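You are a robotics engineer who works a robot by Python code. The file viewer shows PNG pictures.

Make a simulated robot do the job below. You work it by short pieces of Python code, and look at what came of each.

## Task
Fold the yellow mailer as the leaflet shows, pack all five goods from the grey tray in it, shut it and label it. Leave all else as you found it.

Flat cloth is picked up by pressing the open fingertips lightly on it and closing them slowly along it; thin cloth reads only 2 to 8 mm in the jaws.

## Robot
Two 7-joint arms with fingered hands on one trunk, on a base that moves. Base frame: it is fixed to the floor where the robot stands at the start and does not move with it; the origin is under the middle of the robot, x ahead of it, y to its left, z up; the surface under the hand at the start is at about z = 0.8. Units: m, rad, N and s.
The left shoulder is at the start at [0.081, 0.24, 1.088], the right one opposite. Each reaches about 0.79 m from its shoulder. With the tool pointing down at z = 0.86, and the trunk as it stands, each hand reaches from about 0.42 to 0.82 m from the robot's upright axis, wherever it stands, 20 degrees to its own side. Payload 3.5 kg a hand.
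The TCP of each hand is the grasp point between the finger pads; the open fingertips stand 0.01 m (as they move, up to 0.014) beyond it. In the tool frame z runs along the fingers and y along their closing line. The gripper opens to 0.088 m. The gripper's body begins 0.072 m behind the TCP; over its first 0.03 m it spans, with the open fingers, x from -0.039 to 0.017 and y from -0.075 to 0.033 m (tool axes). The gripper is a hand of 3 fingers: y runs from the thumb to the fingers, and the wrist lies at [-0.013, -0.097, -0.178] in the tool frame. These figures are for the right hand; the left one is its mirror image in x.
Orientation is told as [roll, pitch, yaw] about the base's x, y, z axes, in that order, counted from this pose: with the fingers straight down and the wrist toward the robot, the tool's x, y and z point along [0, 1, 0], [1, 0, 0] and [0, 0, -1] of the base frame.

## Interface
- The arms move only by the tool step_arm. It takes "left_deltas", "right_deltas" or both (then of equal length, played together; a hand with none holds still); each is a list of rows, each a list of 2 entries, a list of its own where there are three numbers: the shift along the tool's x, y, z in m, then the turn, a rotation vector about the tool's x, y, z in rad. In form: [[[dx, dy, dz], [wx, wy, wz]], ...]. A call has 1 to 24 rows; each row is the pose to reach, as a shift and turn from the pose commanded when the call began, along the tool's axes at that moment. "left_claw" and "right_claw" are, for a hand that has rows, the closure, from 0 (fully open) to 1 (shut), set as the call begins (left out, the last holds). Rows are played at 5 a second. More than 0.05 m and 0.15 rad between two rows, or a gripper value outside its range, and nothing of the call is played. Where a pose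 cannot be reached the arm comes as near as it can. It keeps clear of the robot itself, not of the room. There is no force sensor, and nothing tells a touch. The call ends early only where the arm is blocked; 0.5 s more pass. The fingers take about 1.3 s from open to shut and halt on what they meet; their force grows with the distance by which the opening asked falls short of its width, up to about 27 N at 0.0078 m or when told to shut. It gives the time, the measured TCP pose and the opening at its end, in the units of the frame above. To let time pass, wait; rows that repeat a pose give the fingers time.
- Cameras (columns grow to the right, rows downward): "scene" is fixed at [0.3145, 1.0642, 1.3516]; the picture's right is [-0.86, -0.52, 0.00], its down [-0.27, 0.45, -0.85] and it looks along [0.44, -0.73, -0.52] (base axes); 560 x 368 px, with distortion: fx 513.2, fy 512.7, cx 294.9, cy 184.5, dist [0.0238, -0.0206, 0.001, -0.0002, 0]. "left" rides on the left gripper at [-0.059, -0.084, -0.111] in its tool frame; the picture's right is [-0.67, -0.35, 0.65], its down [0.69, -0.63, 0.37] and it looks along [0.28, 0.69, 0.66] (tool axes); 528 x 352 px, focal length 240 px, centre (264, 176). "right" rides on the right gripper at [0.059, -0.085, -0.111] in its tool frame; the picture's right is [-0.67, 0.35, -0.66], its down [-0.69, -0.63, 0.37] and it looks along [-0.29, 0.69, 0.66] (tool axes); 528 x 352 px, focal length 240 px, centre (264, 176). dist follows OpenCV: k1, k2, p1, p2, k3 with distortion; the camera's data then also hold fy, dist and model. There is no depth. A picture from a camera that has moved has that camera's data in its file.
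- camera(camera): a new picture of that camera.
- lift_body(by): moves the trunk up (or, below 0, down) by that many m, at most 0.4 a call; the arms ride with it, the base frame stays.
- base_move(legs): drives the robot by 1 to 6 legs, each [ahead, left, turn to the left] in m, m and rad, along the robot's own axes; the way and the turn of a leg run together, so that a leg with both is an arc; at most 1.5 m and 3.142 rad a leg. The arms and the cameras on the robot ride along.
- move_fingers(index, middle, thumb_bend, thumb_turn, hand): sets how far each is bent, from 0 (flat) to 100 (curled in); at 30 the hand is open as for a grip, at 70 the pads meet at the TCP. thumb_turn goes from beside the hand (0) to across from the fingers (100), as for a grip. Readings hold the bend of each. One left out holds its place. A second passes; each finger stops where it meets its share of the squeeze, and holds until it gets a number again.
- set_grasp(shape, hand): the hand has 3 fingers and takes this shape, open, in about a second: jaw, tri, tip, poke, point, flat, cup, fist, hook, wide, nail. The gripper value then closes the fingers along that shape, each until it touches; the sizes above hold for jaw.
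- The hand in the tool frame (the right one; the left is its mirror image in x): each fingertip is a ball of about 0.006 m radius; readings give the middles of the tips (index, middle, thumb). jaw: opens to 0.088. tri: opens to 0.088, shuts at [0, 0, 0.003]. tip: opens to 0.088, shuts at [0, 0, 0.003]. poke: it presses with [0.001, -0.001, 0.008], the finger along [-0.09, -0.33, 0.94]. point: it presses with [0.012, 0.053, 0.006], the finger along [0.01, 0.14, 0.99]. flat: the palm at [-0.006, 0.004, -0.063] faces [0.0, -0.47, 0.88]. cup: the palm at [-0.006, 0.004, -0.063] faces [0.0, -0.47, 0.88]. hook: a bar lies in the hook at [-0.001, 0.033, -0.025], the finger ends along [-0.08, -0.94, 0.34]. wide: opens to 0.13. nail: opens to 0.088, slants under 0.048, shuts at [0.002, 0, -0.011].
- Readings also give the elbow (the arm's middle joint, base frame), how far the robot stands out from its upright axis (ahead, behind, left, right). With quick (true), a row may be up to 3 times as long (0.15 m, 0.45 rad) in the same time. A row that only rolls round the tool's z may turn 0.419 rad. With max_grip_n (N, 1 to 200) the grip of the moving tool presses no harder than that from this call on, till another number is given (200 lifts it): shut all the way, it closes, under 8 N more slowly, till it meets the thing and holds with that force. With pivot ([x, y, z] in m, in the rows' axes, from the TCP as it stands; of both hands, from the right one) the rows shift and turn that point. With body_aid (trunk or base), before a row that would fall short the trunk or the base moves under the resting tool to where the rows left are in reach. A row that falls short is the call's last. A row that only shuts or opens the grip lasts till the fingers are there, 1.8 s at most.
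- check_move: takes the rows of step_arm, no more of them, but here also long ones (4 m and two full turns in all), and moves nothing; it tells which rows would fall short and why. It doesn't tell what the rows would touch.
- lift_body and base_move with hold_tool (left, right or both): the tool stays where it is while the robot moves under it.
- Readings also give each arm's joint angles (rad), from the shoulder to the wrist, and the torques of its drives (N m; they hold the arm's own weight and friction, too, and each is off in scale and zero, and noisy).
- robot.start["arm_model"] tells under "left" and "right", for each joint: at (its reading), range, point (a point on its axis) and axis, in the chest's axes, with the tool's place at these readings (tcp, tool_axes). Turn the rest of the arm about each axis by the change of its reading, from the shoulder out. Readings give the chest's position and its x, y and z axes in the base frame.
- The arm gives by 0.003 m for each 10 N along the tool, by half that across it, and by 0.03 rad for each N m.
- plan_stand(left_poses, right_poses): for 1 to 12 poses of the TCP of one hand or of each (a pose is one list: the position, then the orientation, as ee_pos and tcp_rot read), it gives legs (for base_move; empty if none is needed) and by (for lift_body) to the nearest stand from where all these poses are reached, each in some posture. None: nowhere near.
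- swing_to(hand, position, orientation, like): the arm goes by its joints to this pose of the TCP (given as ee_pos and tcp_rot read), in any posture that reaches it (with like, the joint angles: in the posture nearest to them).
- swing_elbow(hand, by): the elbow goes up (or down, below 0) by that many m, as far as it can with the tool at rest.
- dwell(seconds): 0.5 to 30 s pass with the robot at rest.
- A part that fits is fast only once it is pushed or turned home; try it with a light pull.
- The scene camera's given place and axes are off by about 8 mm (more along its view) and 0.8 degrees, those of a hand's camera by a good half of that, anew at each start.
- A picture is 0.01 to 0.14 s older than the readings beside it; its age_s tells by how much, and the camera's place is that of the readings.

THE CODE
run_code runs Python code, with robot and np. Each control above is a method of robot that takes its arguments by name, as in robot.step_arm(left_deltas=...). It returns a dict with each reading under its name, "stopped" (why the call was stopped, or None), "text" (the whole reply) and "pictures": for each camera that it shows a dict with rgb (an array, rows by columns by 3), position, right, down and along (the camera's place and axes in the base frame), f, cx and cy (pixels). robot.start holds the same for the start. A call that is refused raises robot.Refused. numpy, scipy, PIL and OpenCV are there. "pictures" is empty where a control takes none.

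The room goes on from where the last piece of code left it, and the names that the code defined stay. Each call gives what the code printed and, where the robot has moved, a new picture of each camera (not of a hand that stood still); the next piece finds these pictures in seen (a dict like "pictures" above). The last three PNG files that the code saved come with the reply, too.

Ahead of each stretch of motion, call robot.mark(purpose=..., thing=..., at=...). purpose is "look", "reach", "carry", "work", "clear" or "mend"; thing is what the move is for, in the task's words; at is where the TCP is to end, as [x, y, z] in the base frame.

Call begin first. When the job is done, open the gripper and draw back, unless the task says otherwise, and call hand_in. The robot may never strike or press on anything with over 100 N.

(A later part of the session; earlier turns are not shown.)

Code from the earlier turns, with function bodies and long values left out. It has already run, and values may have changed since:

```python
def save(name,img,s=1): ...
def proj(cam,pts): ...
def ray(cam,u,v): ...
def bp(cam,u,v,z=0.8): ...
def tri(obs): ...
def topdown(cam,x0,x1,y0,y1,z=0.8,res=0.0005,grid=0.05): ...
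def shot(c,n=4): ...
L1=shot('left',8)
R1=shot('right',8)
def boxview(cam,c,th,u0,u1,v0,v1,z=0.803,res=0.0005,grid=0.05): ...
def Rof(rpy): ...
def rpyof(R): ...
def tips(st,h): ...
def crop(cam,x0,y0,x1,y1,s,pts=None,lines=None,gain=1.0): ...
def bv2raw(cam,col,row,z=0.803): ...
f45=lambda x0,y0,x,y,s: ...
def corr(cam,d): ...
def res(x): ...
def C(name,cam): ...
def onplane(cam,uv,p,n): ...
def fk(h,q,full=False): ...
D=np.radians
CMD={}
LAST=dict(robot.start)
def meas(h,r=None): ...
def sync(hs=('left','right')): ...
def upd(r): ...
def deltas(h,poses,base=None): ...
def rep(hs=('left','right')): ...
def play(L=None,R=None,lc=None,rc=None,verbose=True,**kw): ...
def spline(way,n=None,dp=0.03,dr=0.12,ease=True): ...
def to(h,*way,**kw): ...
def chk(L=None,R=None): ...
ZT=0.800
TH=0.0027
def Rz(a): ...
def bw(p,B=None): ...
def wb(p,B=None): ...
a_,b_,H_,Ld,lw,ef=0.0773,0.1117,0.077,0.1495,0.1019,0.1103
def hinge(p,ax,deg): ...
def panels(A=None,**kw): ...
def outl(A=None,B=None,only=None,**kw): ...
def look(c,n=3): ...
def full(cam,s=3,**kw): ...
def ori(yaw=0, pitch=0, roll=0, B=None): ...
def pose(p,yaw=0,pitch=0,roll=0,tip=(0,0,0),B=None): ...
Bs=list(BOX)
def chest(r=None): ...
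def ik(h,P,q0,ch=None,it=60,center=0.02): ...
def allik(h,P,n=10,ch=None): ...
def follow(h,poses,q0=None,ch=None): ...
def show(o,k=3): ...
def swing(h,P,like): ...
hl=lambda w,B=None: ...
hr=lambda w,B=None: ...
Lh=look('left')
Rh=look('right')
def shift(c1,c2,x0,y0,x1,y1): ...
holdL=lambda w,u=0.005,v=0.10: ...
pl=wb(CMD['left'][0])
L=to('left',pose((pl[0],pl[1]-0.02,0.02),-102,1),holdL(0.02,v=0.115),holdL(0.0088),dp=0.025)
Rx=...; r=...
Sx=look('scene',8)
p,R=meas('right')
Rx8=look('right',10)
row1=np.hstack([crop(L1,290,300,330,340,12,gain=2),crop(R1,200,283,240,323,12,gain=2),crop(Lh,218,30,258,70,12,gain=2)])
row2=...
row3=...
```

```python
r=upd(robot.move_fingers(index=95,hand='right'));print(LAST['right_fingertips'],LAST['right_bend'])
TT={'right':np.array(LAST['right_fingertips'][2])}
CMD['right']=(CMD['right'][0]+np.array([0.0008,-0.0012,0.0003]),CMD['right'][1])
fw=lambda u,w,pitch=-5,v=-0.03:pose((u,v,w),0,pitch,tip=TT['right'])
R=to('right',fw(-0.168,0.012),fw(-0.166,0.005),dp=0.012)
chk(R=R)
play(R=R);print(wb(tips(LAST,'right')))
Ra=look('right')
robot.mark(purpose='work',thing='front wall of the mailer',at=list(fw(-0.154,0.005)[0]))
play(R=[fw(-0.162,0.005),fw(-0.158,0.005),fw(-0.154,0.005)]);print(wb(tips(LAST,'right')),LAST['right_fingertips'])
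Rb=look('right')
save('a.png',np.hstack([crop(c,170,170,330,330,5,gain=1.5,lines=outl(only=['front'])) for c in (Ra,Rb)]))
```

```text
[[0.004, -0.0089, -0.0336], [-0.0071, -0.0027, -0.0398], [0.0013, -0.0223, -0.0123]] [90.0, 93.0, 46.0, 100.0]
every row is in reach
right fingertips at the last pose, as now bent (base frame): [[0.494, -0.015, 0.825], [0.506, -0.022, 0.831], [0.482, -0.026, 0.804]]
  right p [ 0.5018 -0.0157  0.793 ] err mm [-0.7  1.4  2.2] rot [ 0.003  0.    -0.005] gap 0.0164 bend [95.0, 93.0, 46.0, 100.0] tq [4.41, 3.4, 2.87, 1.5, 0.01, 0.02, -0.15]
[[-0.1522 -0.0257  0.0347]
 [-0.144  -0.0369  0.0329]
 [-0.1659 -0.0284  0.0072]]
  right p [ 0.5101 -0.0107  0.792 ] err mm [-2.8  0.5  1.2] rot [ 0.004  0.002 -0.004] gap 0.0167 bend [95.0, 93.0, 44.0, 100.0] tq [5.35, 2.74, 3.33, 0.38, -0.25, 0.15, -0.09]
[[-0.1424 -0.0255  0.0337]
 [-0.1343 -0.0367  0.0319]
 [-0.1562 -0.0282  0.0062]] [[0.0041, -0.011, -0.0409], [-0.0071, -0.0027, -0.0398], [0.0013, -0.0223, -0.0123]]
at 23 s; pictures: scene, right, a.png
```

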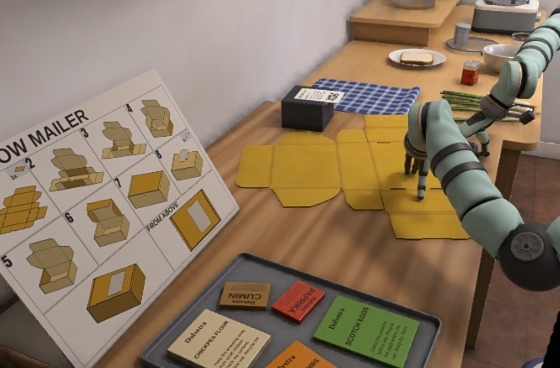

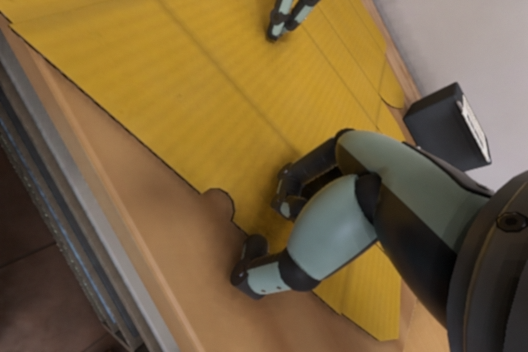

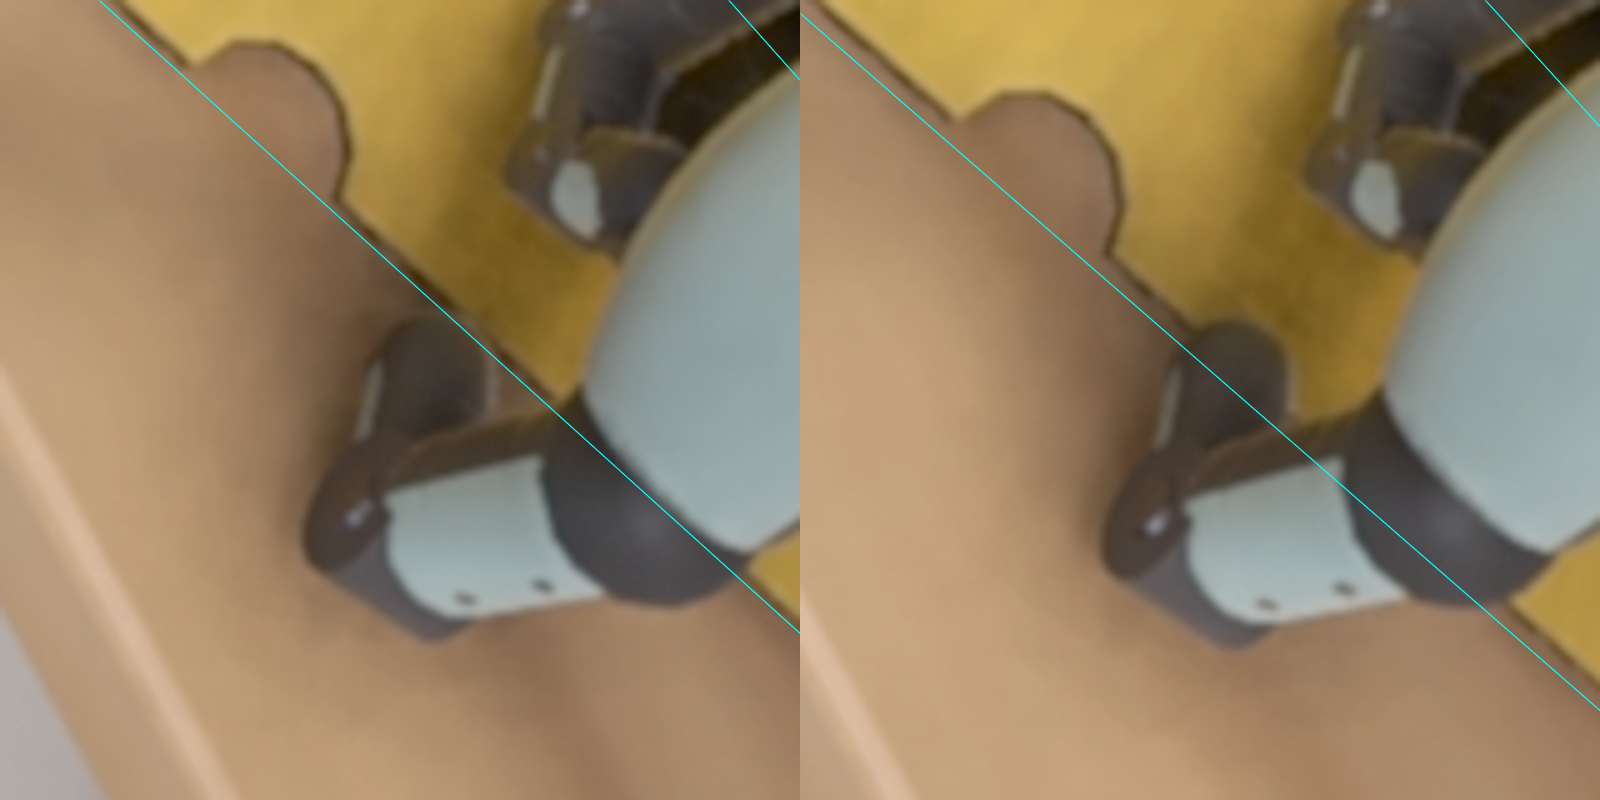

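```python
play(R=[fw(-0.1545,0.008),fw(-0.1545,0.012),fw(-0.154,0.017)]);print(wb(tips(LAST,'right')),LAST['right_fingertips'])
Rc_=look('right');Lx=look('left')
save('a.png',np.hstack([crop(c,170,170,330,330,5,gain=1.5,lines=outl(only=['front'])) for c in (Rb,Rc_)]))
save('b.png',full(Lx,lines=outl()))
```

```text
right p [ 0.5108 -0.0096  0.8022] err mm [-2.1  1.6 -0.6] rot [ 0.004 -0.003 -0.003] gap 0.0171 bend [95.0, 93.0, 46.0, 100.0] tq [5.68, 3.59, 3.98, 2.61, -0.03, 0.12, -0.1]
[[-0.1414 -0.0248  0.0439]
 [-0.1333 -0.036   0.0421]
 [-0.1545 -0.0283  0.0149]] [[0.0041, -0.011, -0.0409], [-0.0071, -0.0027, -0.0398], [0.0005, -0.0216, -0.0109]]
at 24 s; pictures: scene, right, a.png, b.png
```

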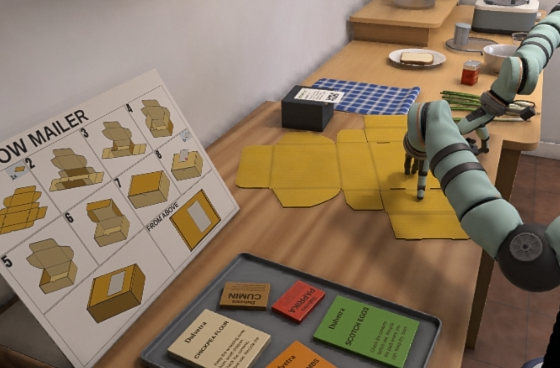

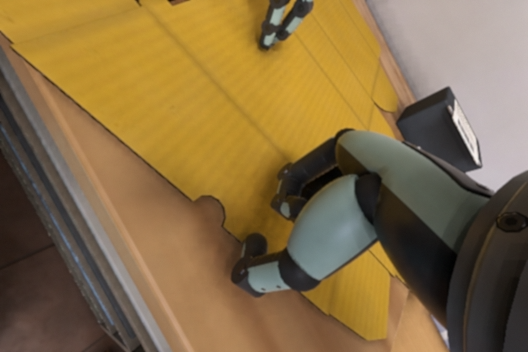

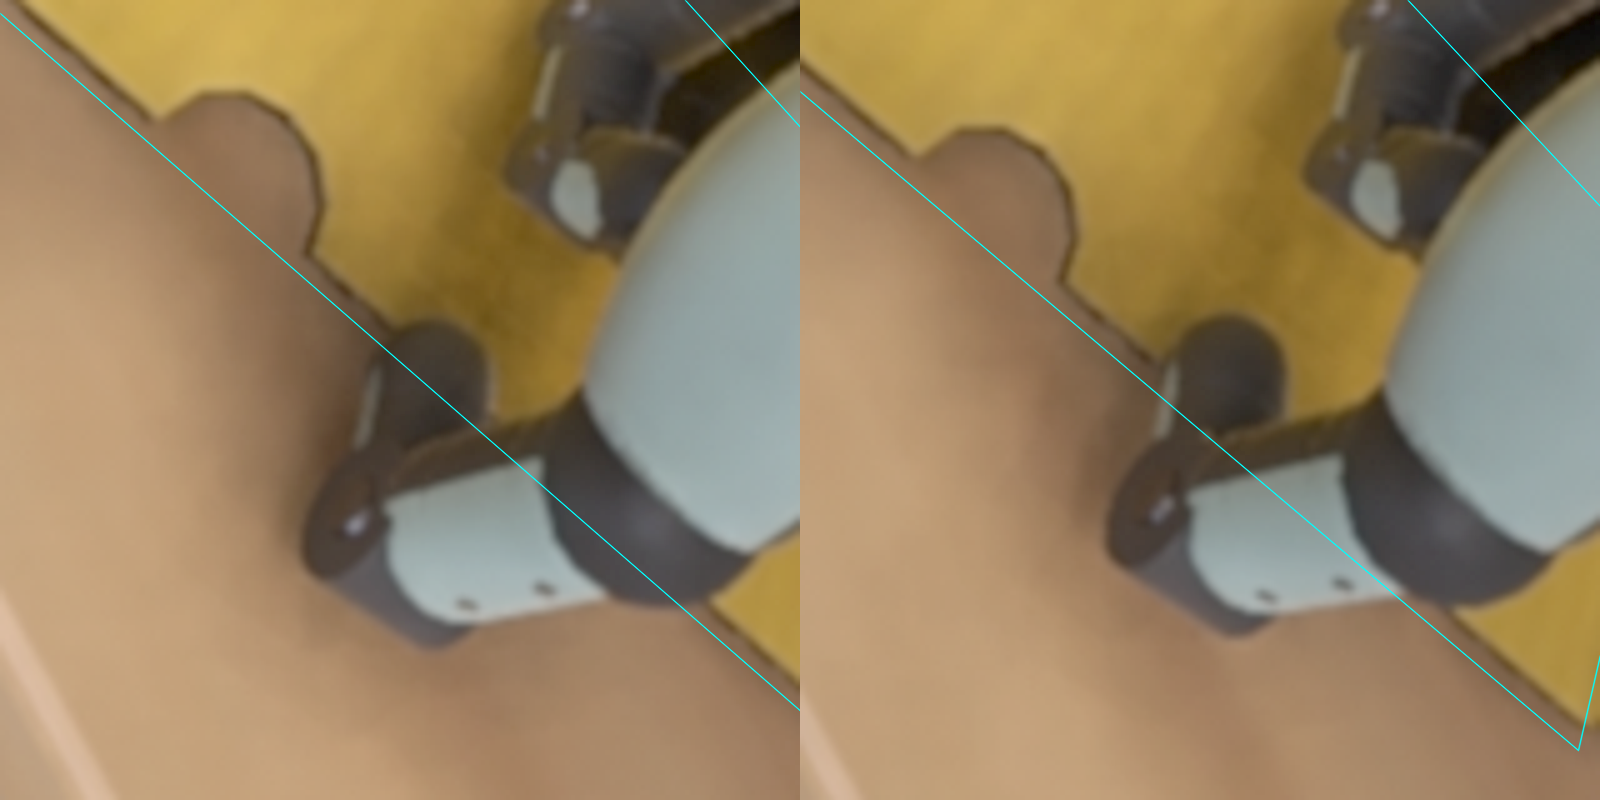

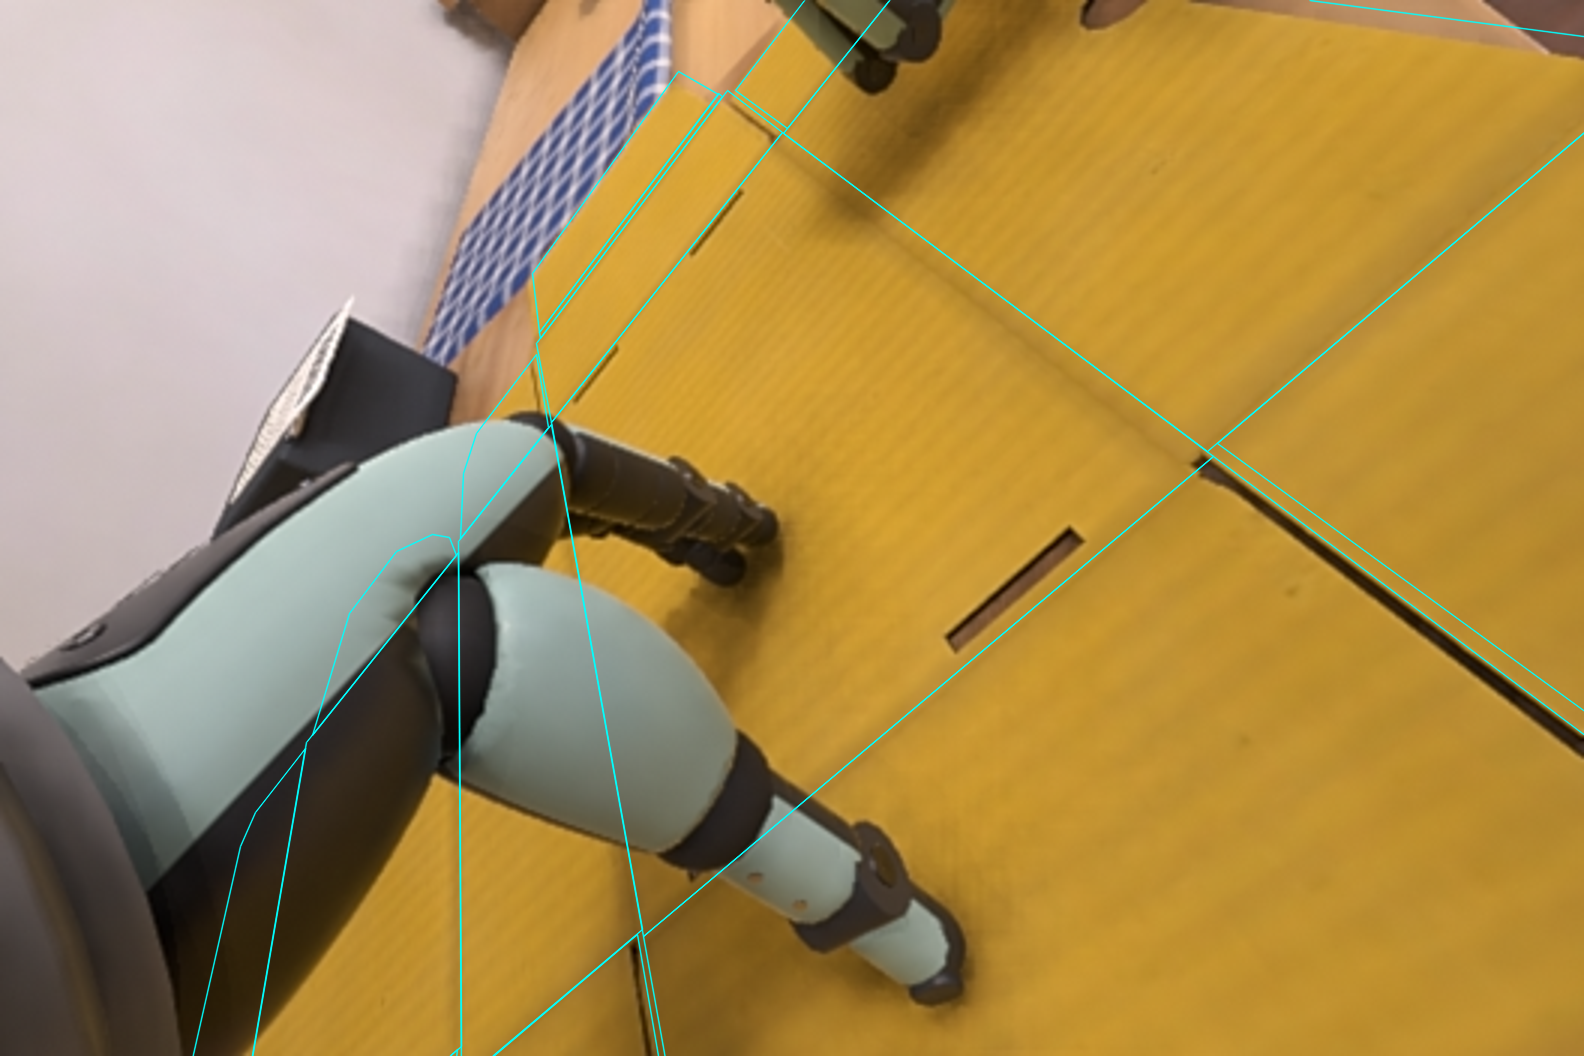

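```python
robot.mark(purpose='mend',thing='front wall of the mailer',at=list(fw(-0.150,0.016,3,0.035)[0]))
R=to('right',fw(-0.164,0.014,0,0.01),fw(-0.164,0.0045,3,0.035),dp=0.02)
play(L=[holdL(0.0078)],R=R);print(wb(tips(LAST,'right')))
Ra=look('right')
play(R=[fw(u,0.0045,3,0.035) for u in (-0.160,-0.157,-0.154,-0.152)]);print(wb(tips(LAST,'right')),LAST['right_fingertips'])
Rb=look('right');Lx=look('left')
save('a.png',np.hstack([crop(c,170,170,330,330,5,gain=1.5,lines=outl(only=['front'])) for c in (Ra,Rb)]))
save('b.png',full(Lx,lines=outl(),gain=1.3))
```

```text
left p [0.5672 0.1721 0.8104] err mm [-0.6  1.   2.6] rot [-0.002 -0.003  0.001] gap 0.086 bend [30.0, 30.0, 8.0, 98.0] tq [10.16, 2.54, 4.33, 1.45, -0.18, -0.02, 0.08]
  right p [0.4729 0.0419 0.795 ] err mm [-0.7  0.7  1.6] rot [-0.004  0.003 -0.   ] gap 0.0166 bend [95.0, 93.0, 47.0, 100.0] tq [4.35, 2.19, 2.0, 2.84, 0.32, 0.36, -0.1]
[[-0.1543  0.0388  0.0353]
 [-0.146   0.0276  0.0346]
 [-0.1641  0.0351  0.0057]]
  right p [0.4824 0.0475 0.7953] err mm [-1.6  0.3  1.9] rot [-0.003  0.006 -0.   ] gap 0.0171 bend [95.0, 93.0, 45.0, 100.0] tq [4.95, 2.74, 3.07, 1.01, -0.5, 0.08, -0.06]
[[-0.1432  0.0389  0.0357]
 [-0.1349  0.0277  0.0349]
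 [-0.1538  0.0357  0.0066]] [[0.0041, -0.011, -0.0409], [-0.0071, -0.0027, -0.0398], [0.0009, -0.0229, -0.0124]]
at 26 s; pictures: scene, right, a.png, b.png
```

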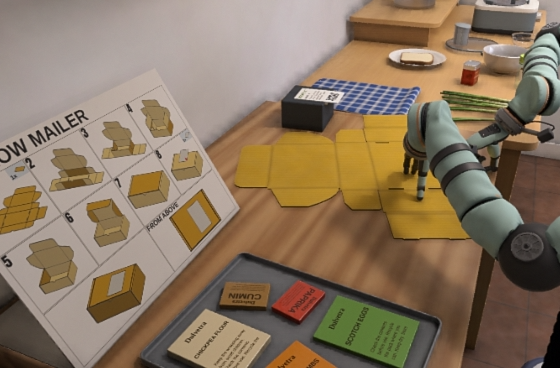

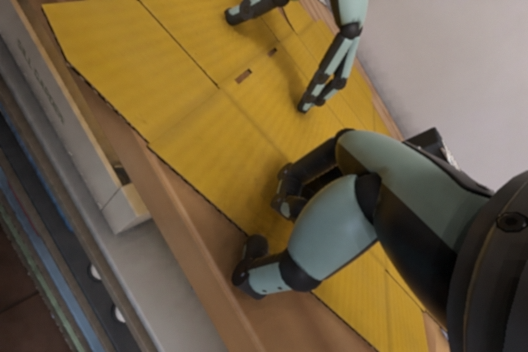

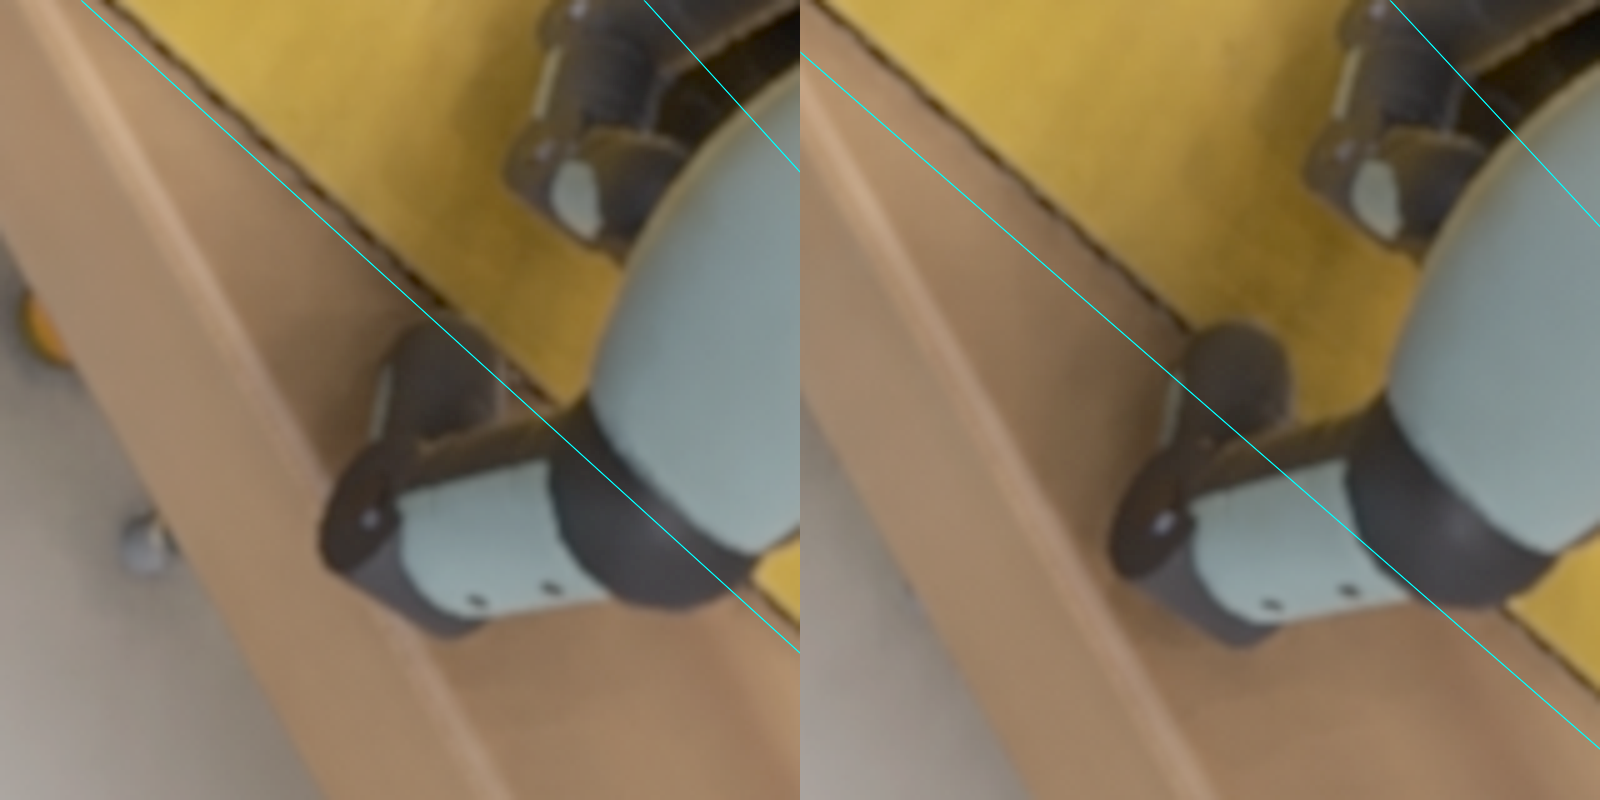

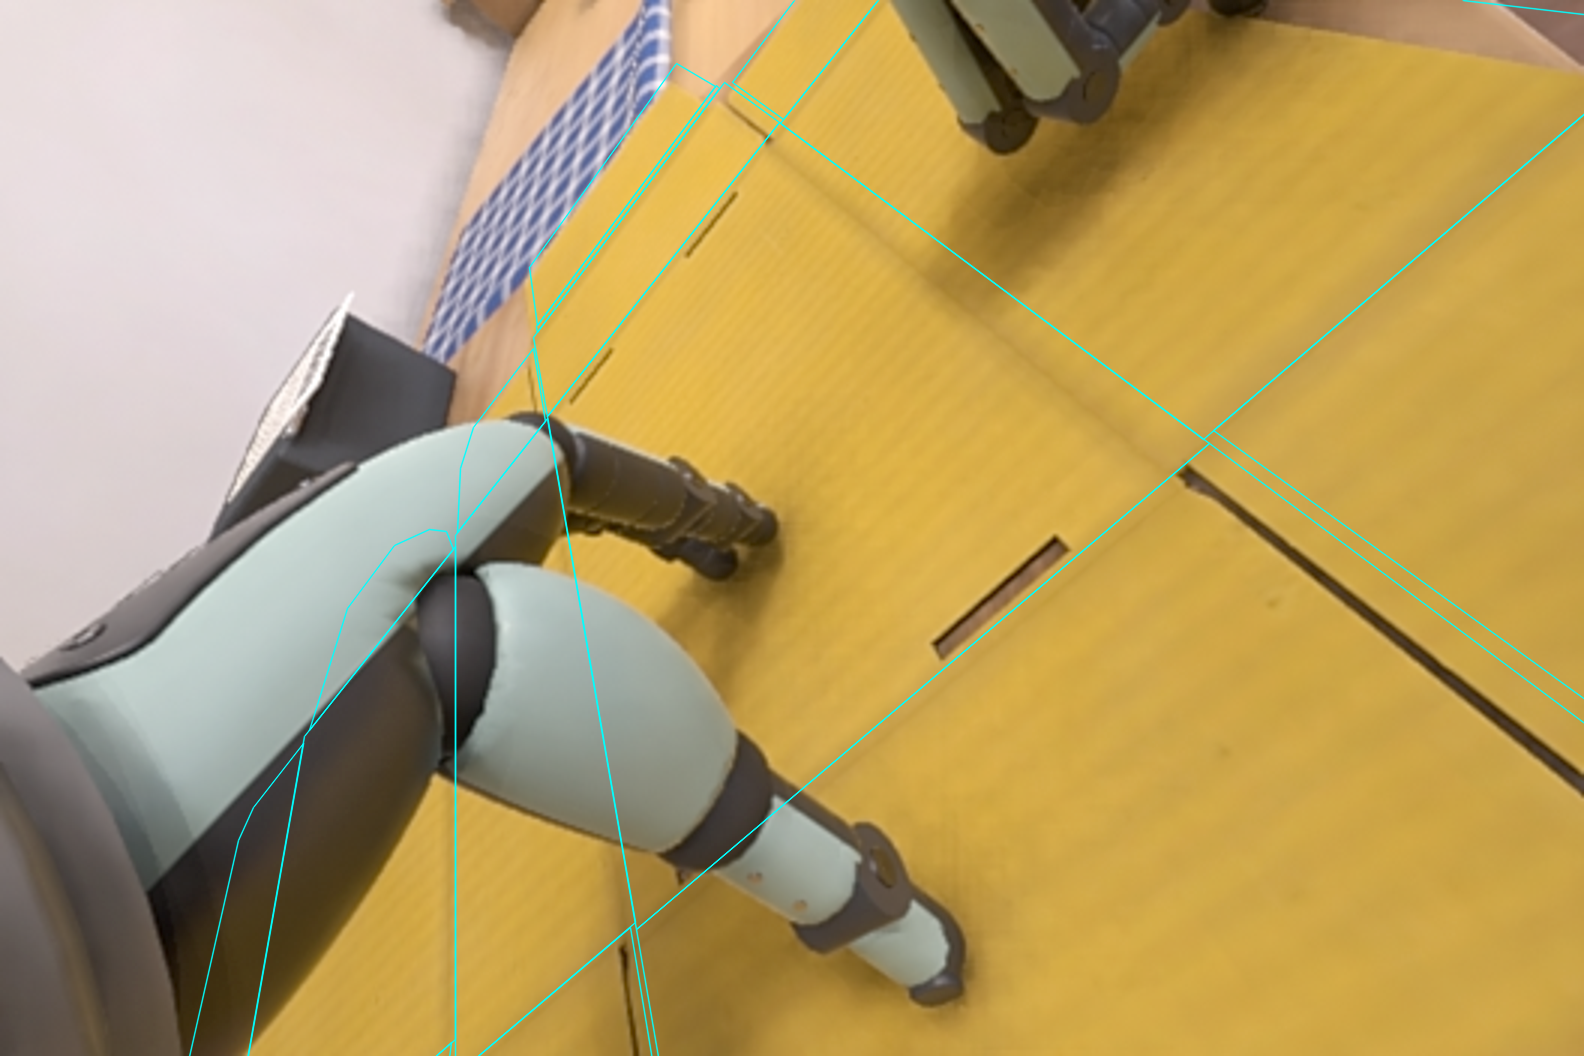

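```python
play(R=[fw(-0.151,0.0065,3,0.035),fw(-0.1497,0.009,3,0.035),fw(-0.1485,0.012,3,0.035),fw(-0.147,0.016,3,0.035)]);print(wb(tips(LAST,'right')),LAST['right_fingertips'])
Rc_=look('right');Lx=look('left')
save('a.png',np.hstack([crop(c,170,170,330,330,5,gain=1.5,lines=outl(only=['front'])) for c in (Rb,Rc_)]))
save('b.png',full(Lx,lines=outl(),gain=1.3))
```

```text
right p [0.4859 0.051  0.8036] err mm [-2.5  1.4 -1.3] rot [0.001 0.002 0.002] gap 0.0186 bend [95.0, 93.0, 44.0, 100.0] tq [6.97, 2.56, 4.79, 2.71, -0.48, -0.04, -0.06]
[[-0.1386  0.0401  0.0439]
 [-0.1303  0.0289  0.0432]
 [-0.1505  0.0364  0.013 ]] [[0.0041, -0.011, -0.0409], [-0.0071, -0.0027, -0.0398], [0.0003, -0.0244, -0.0107]]
at 28 s; pictures: scene, right, a.png, b.png
```

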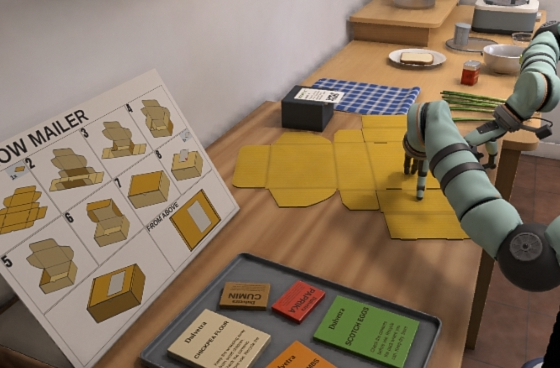

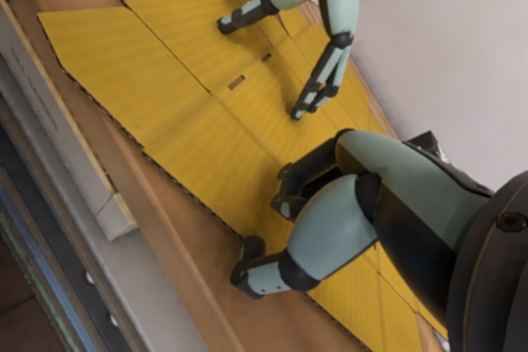

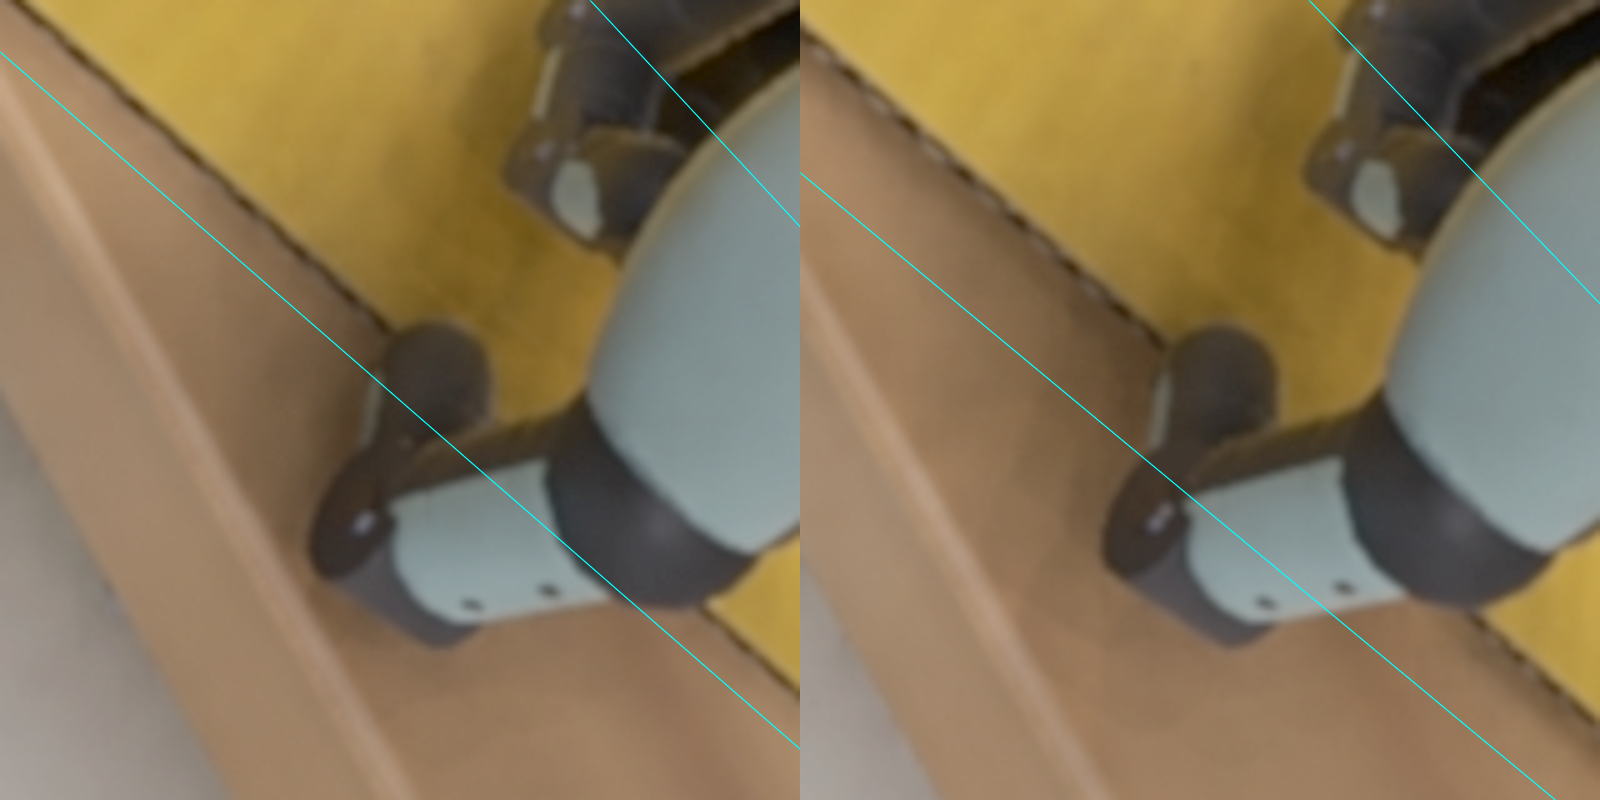

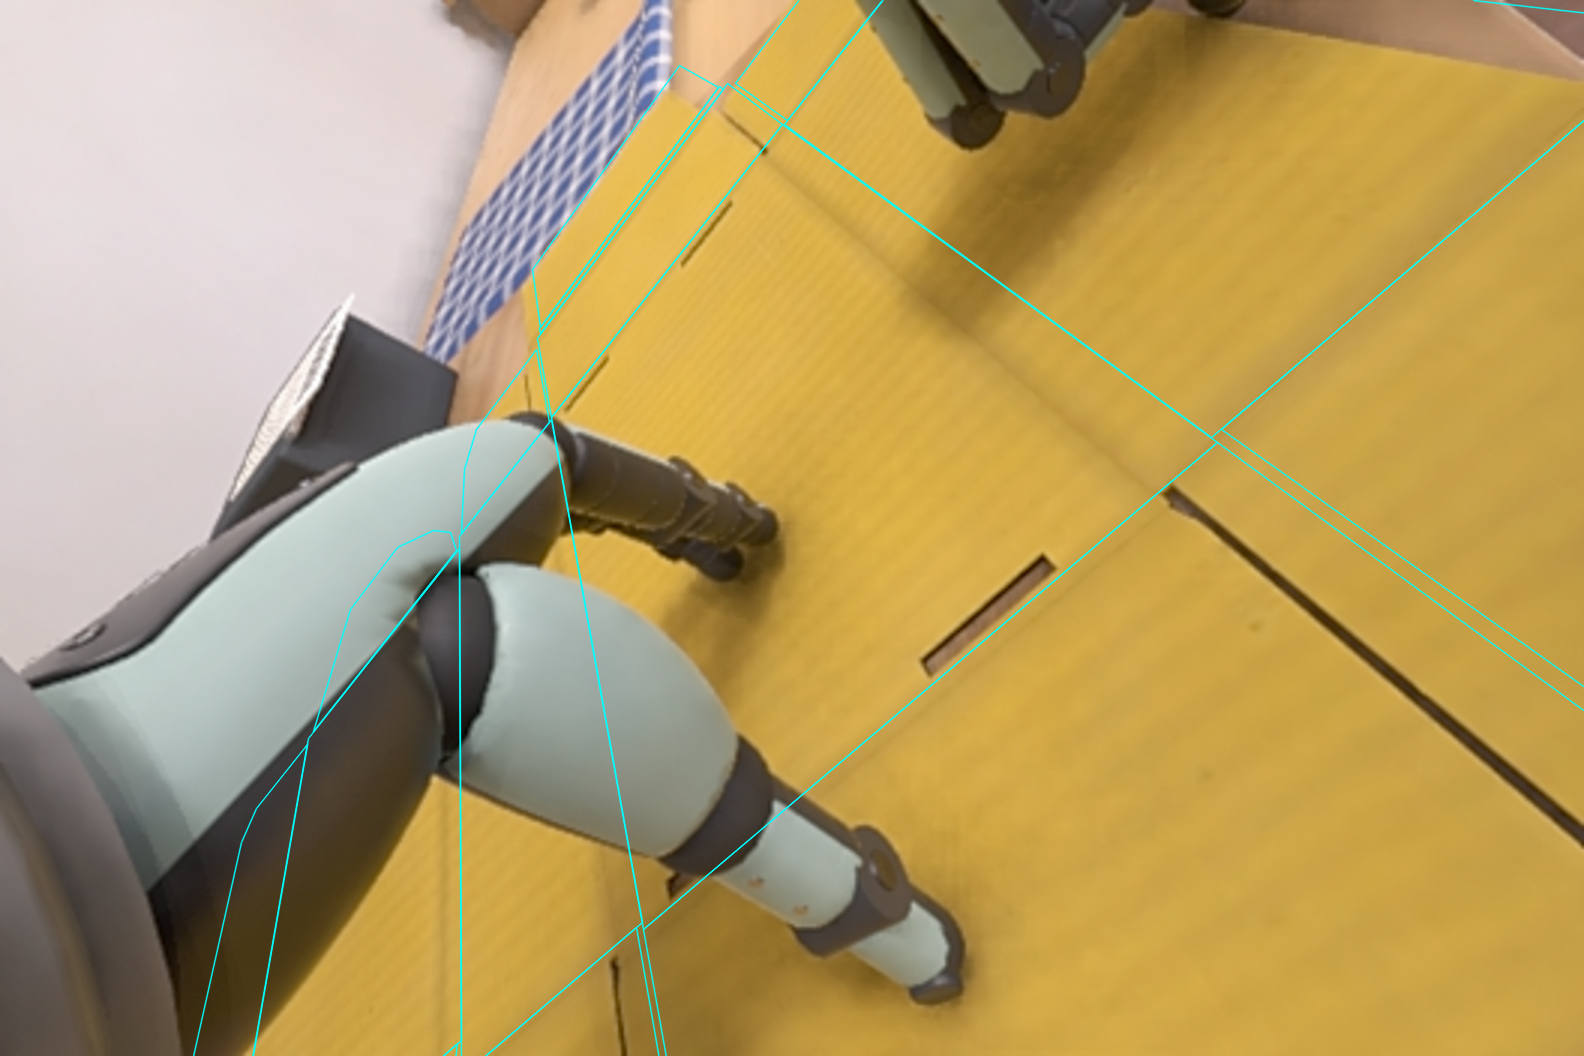

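```python
BOX=[Bs[0]+0.0095*np.cos(Bs[2]),Bs[1]+0.0095*np.sin(Bs[2]),Bs[2]+D(0.3)]
print(wb(CMD['right'][0]+CMD['right'][1]@TT['right']))
def arcF(th,off,pitch,r=0.0765,v=0.035): return fw(-a_-r*np.cos(D(th))+off[0],0.001+r*np.sin(D(th))+off[1],pitch,v)
robot.mark(purpose='work',thing='front wall of the mailer',at=list(arcF(110,(-0.007,0),25,0.065)[0]))
R=[arcF(10,(-0.003,0.006),5),arcF(15,(-0.0028,0.005),8),arcF(20,(-0.0027,0.004),12),arcF(25,(-0.0025,0.003),16),arcF(30,(-0.0025,0.002),20),arcF(35,(-0.0025,0.001),24)]
chk(R=R)
play(R=R);print(wb(tips(LAST,'right')),LAST['right_fingertips'])
Rc_=look('right');Lx=look('left')
save('a.png',full(Rc_,lines=outl(front=35),gain=1.3))
save('b.png',full(Lx,lines=outl(front=35),gain=1.3))
```

```text
[-0.1563  0.0358  0.016 ]
every row is in reach
right fingertips at the last pose, as now bent (base frame): [[0.478, 0.049, 0.877], [0.489, 0.043, 0.879], [0.479, 0.046, 0.844]]
  right p [0.5019 0.0582 0.8434] err mm [-1.   1.  -0.3] rot [-0.002  0.003  0.002] gap 0.0173 bend [95.0, 93.0, 46.0, 100.0] tq [5.04, 2.69, 3.37, 3.64, -0.27, 0.07, -0.12]
[[-0.144   0.0391  0.0764]
 [-0.1359  0.0279  0.0787]
 [-0.1416  0.0368  0.0437]] [[0.0041, -0.011, -0.0409], [-0.0071, -0.0027, -0.0398], [0.0018, -0.022, -0.01]]
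at 29 s; pictures: scene, right, a.png, b.png
```

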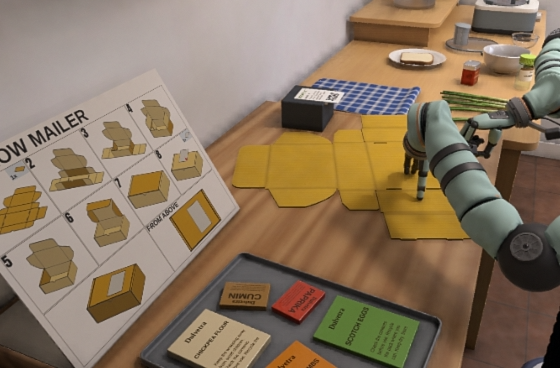

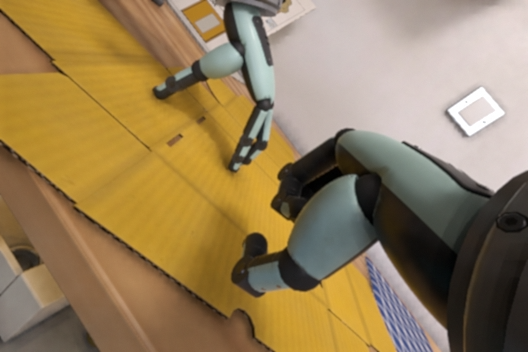

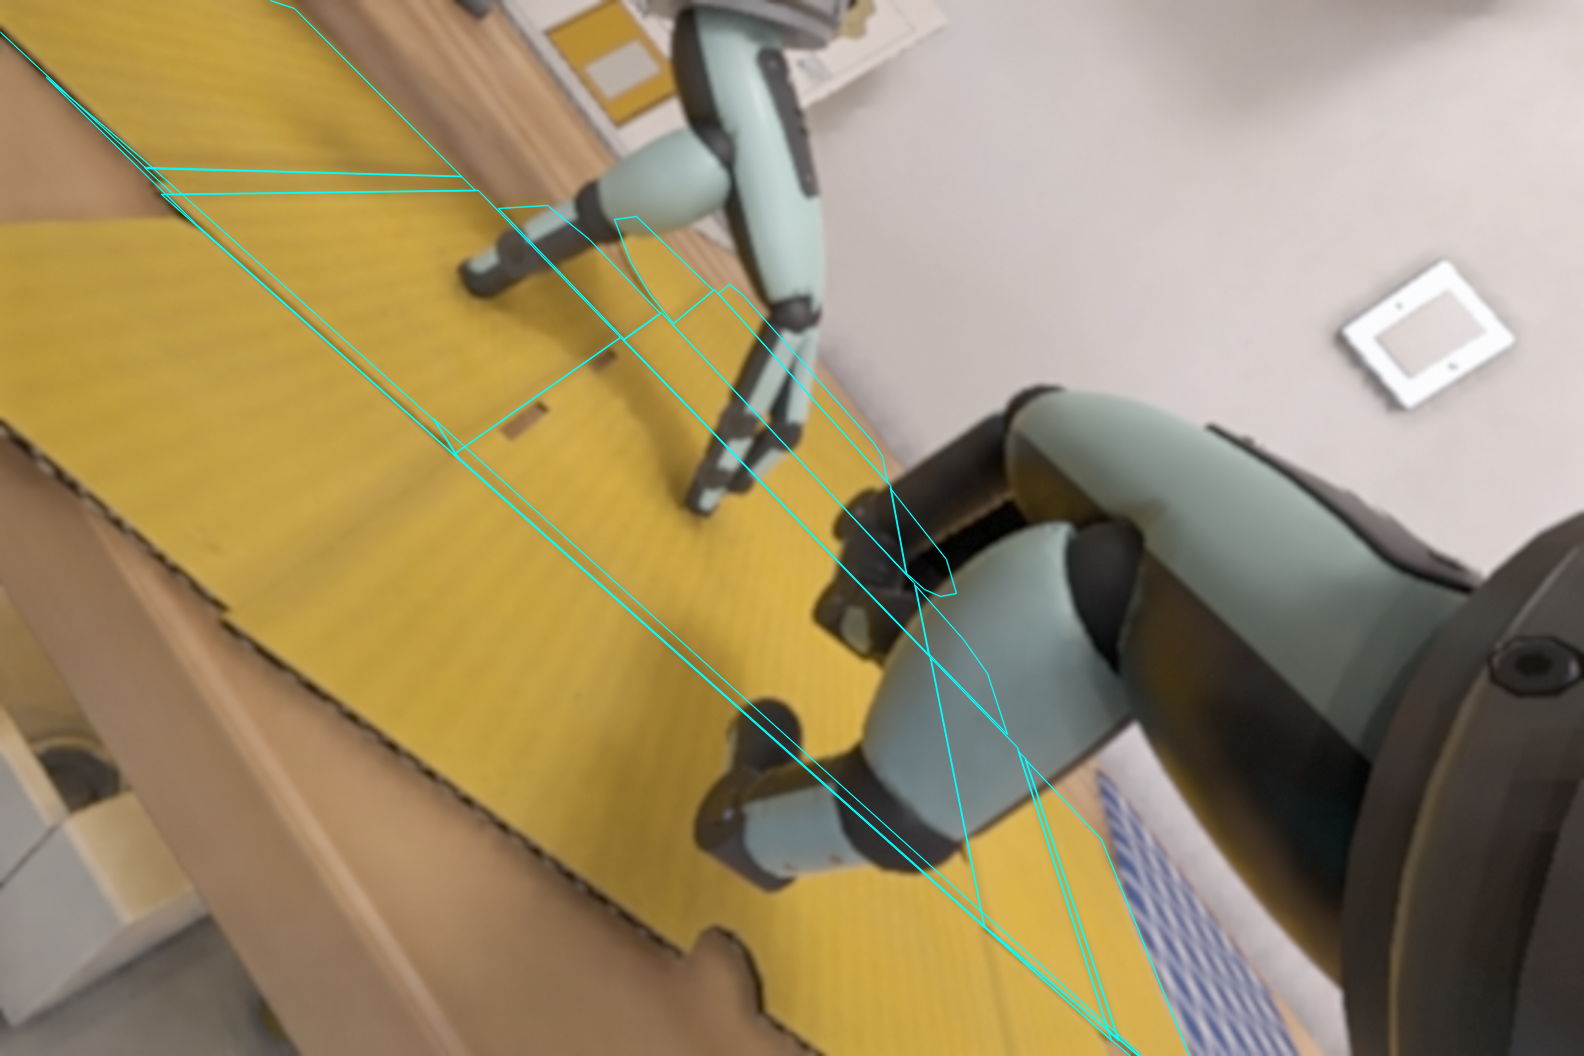

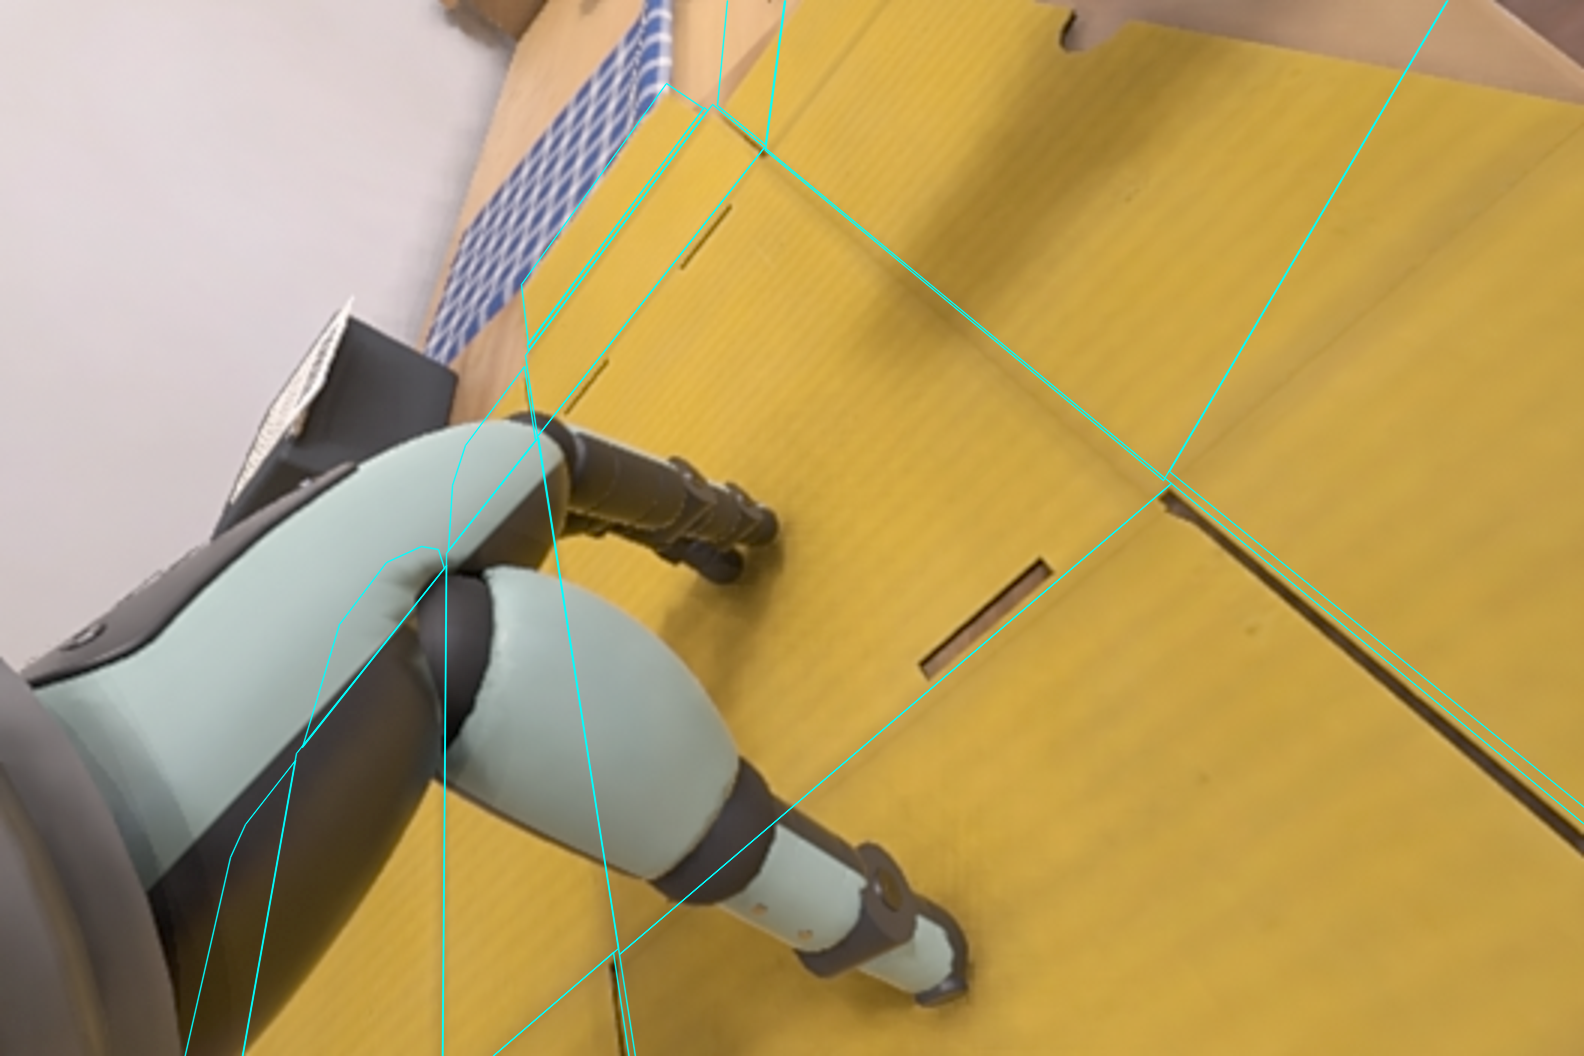

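```python
u3=lambda x,y,s=3,x0=0,y0=0:(x0+(x+.5)/s-.5,y0+(y+.5)/s-.5)
p,e=tri([(Rc_,*u3(686,947)),(Lx,*u3(1122,22))]);print(wb(p),e)
for th in (0,3,6,9):
    print(th,[np.round(wb(bp(Rc_,*u3(*q),ZT+TH+0.0755*np.sin(D(th)))),4) for q in ((228,618),(686,947),(765,1008))],-a_-0.0755*np.cos(D(th)))
save('a.png',full(Rc_,lines=outl(front=0,only=['front','eFL','eFR']),gain=1.3))
Sx=look('scene',6)
save('b.png',crop(Sx,230,80,560,300,4.5,lines=outl()))
```

```text
[-0.1504  0.0096  0.002 ] [array([ 0.4, -0.1]), array([0.3, 0.1])]
0 [array([-0.152 ,  0.1109,  0.0027]), array([-0.1511,  0.0104,  0.0027]), array([-0.1517, -0.0126,  0.0027])] -0.1528
3 [array([-0.1553,  0.1102,  0.0067]), array([-0.1544,  0.0134,  0.0067]), array([-0.155 , -0.0088,  0.0067])] -0.1526965298739703
6 [array([-0.1585,  0.1096,  0.0106]), array([-0.1577,  0.0163,  0.0106]), array([-0.1582, -0.005 ,  0.0106])] -0.15238640310030463
9 [array([-0.1617,  0.109 ,  0.0145]), array([-0.1609,  0.0193,  0.0145]), array([-0.1615, -0.0012,  0.0145])] -0.1518704697149329
at 29 s; pictures: a.png, b.png
```

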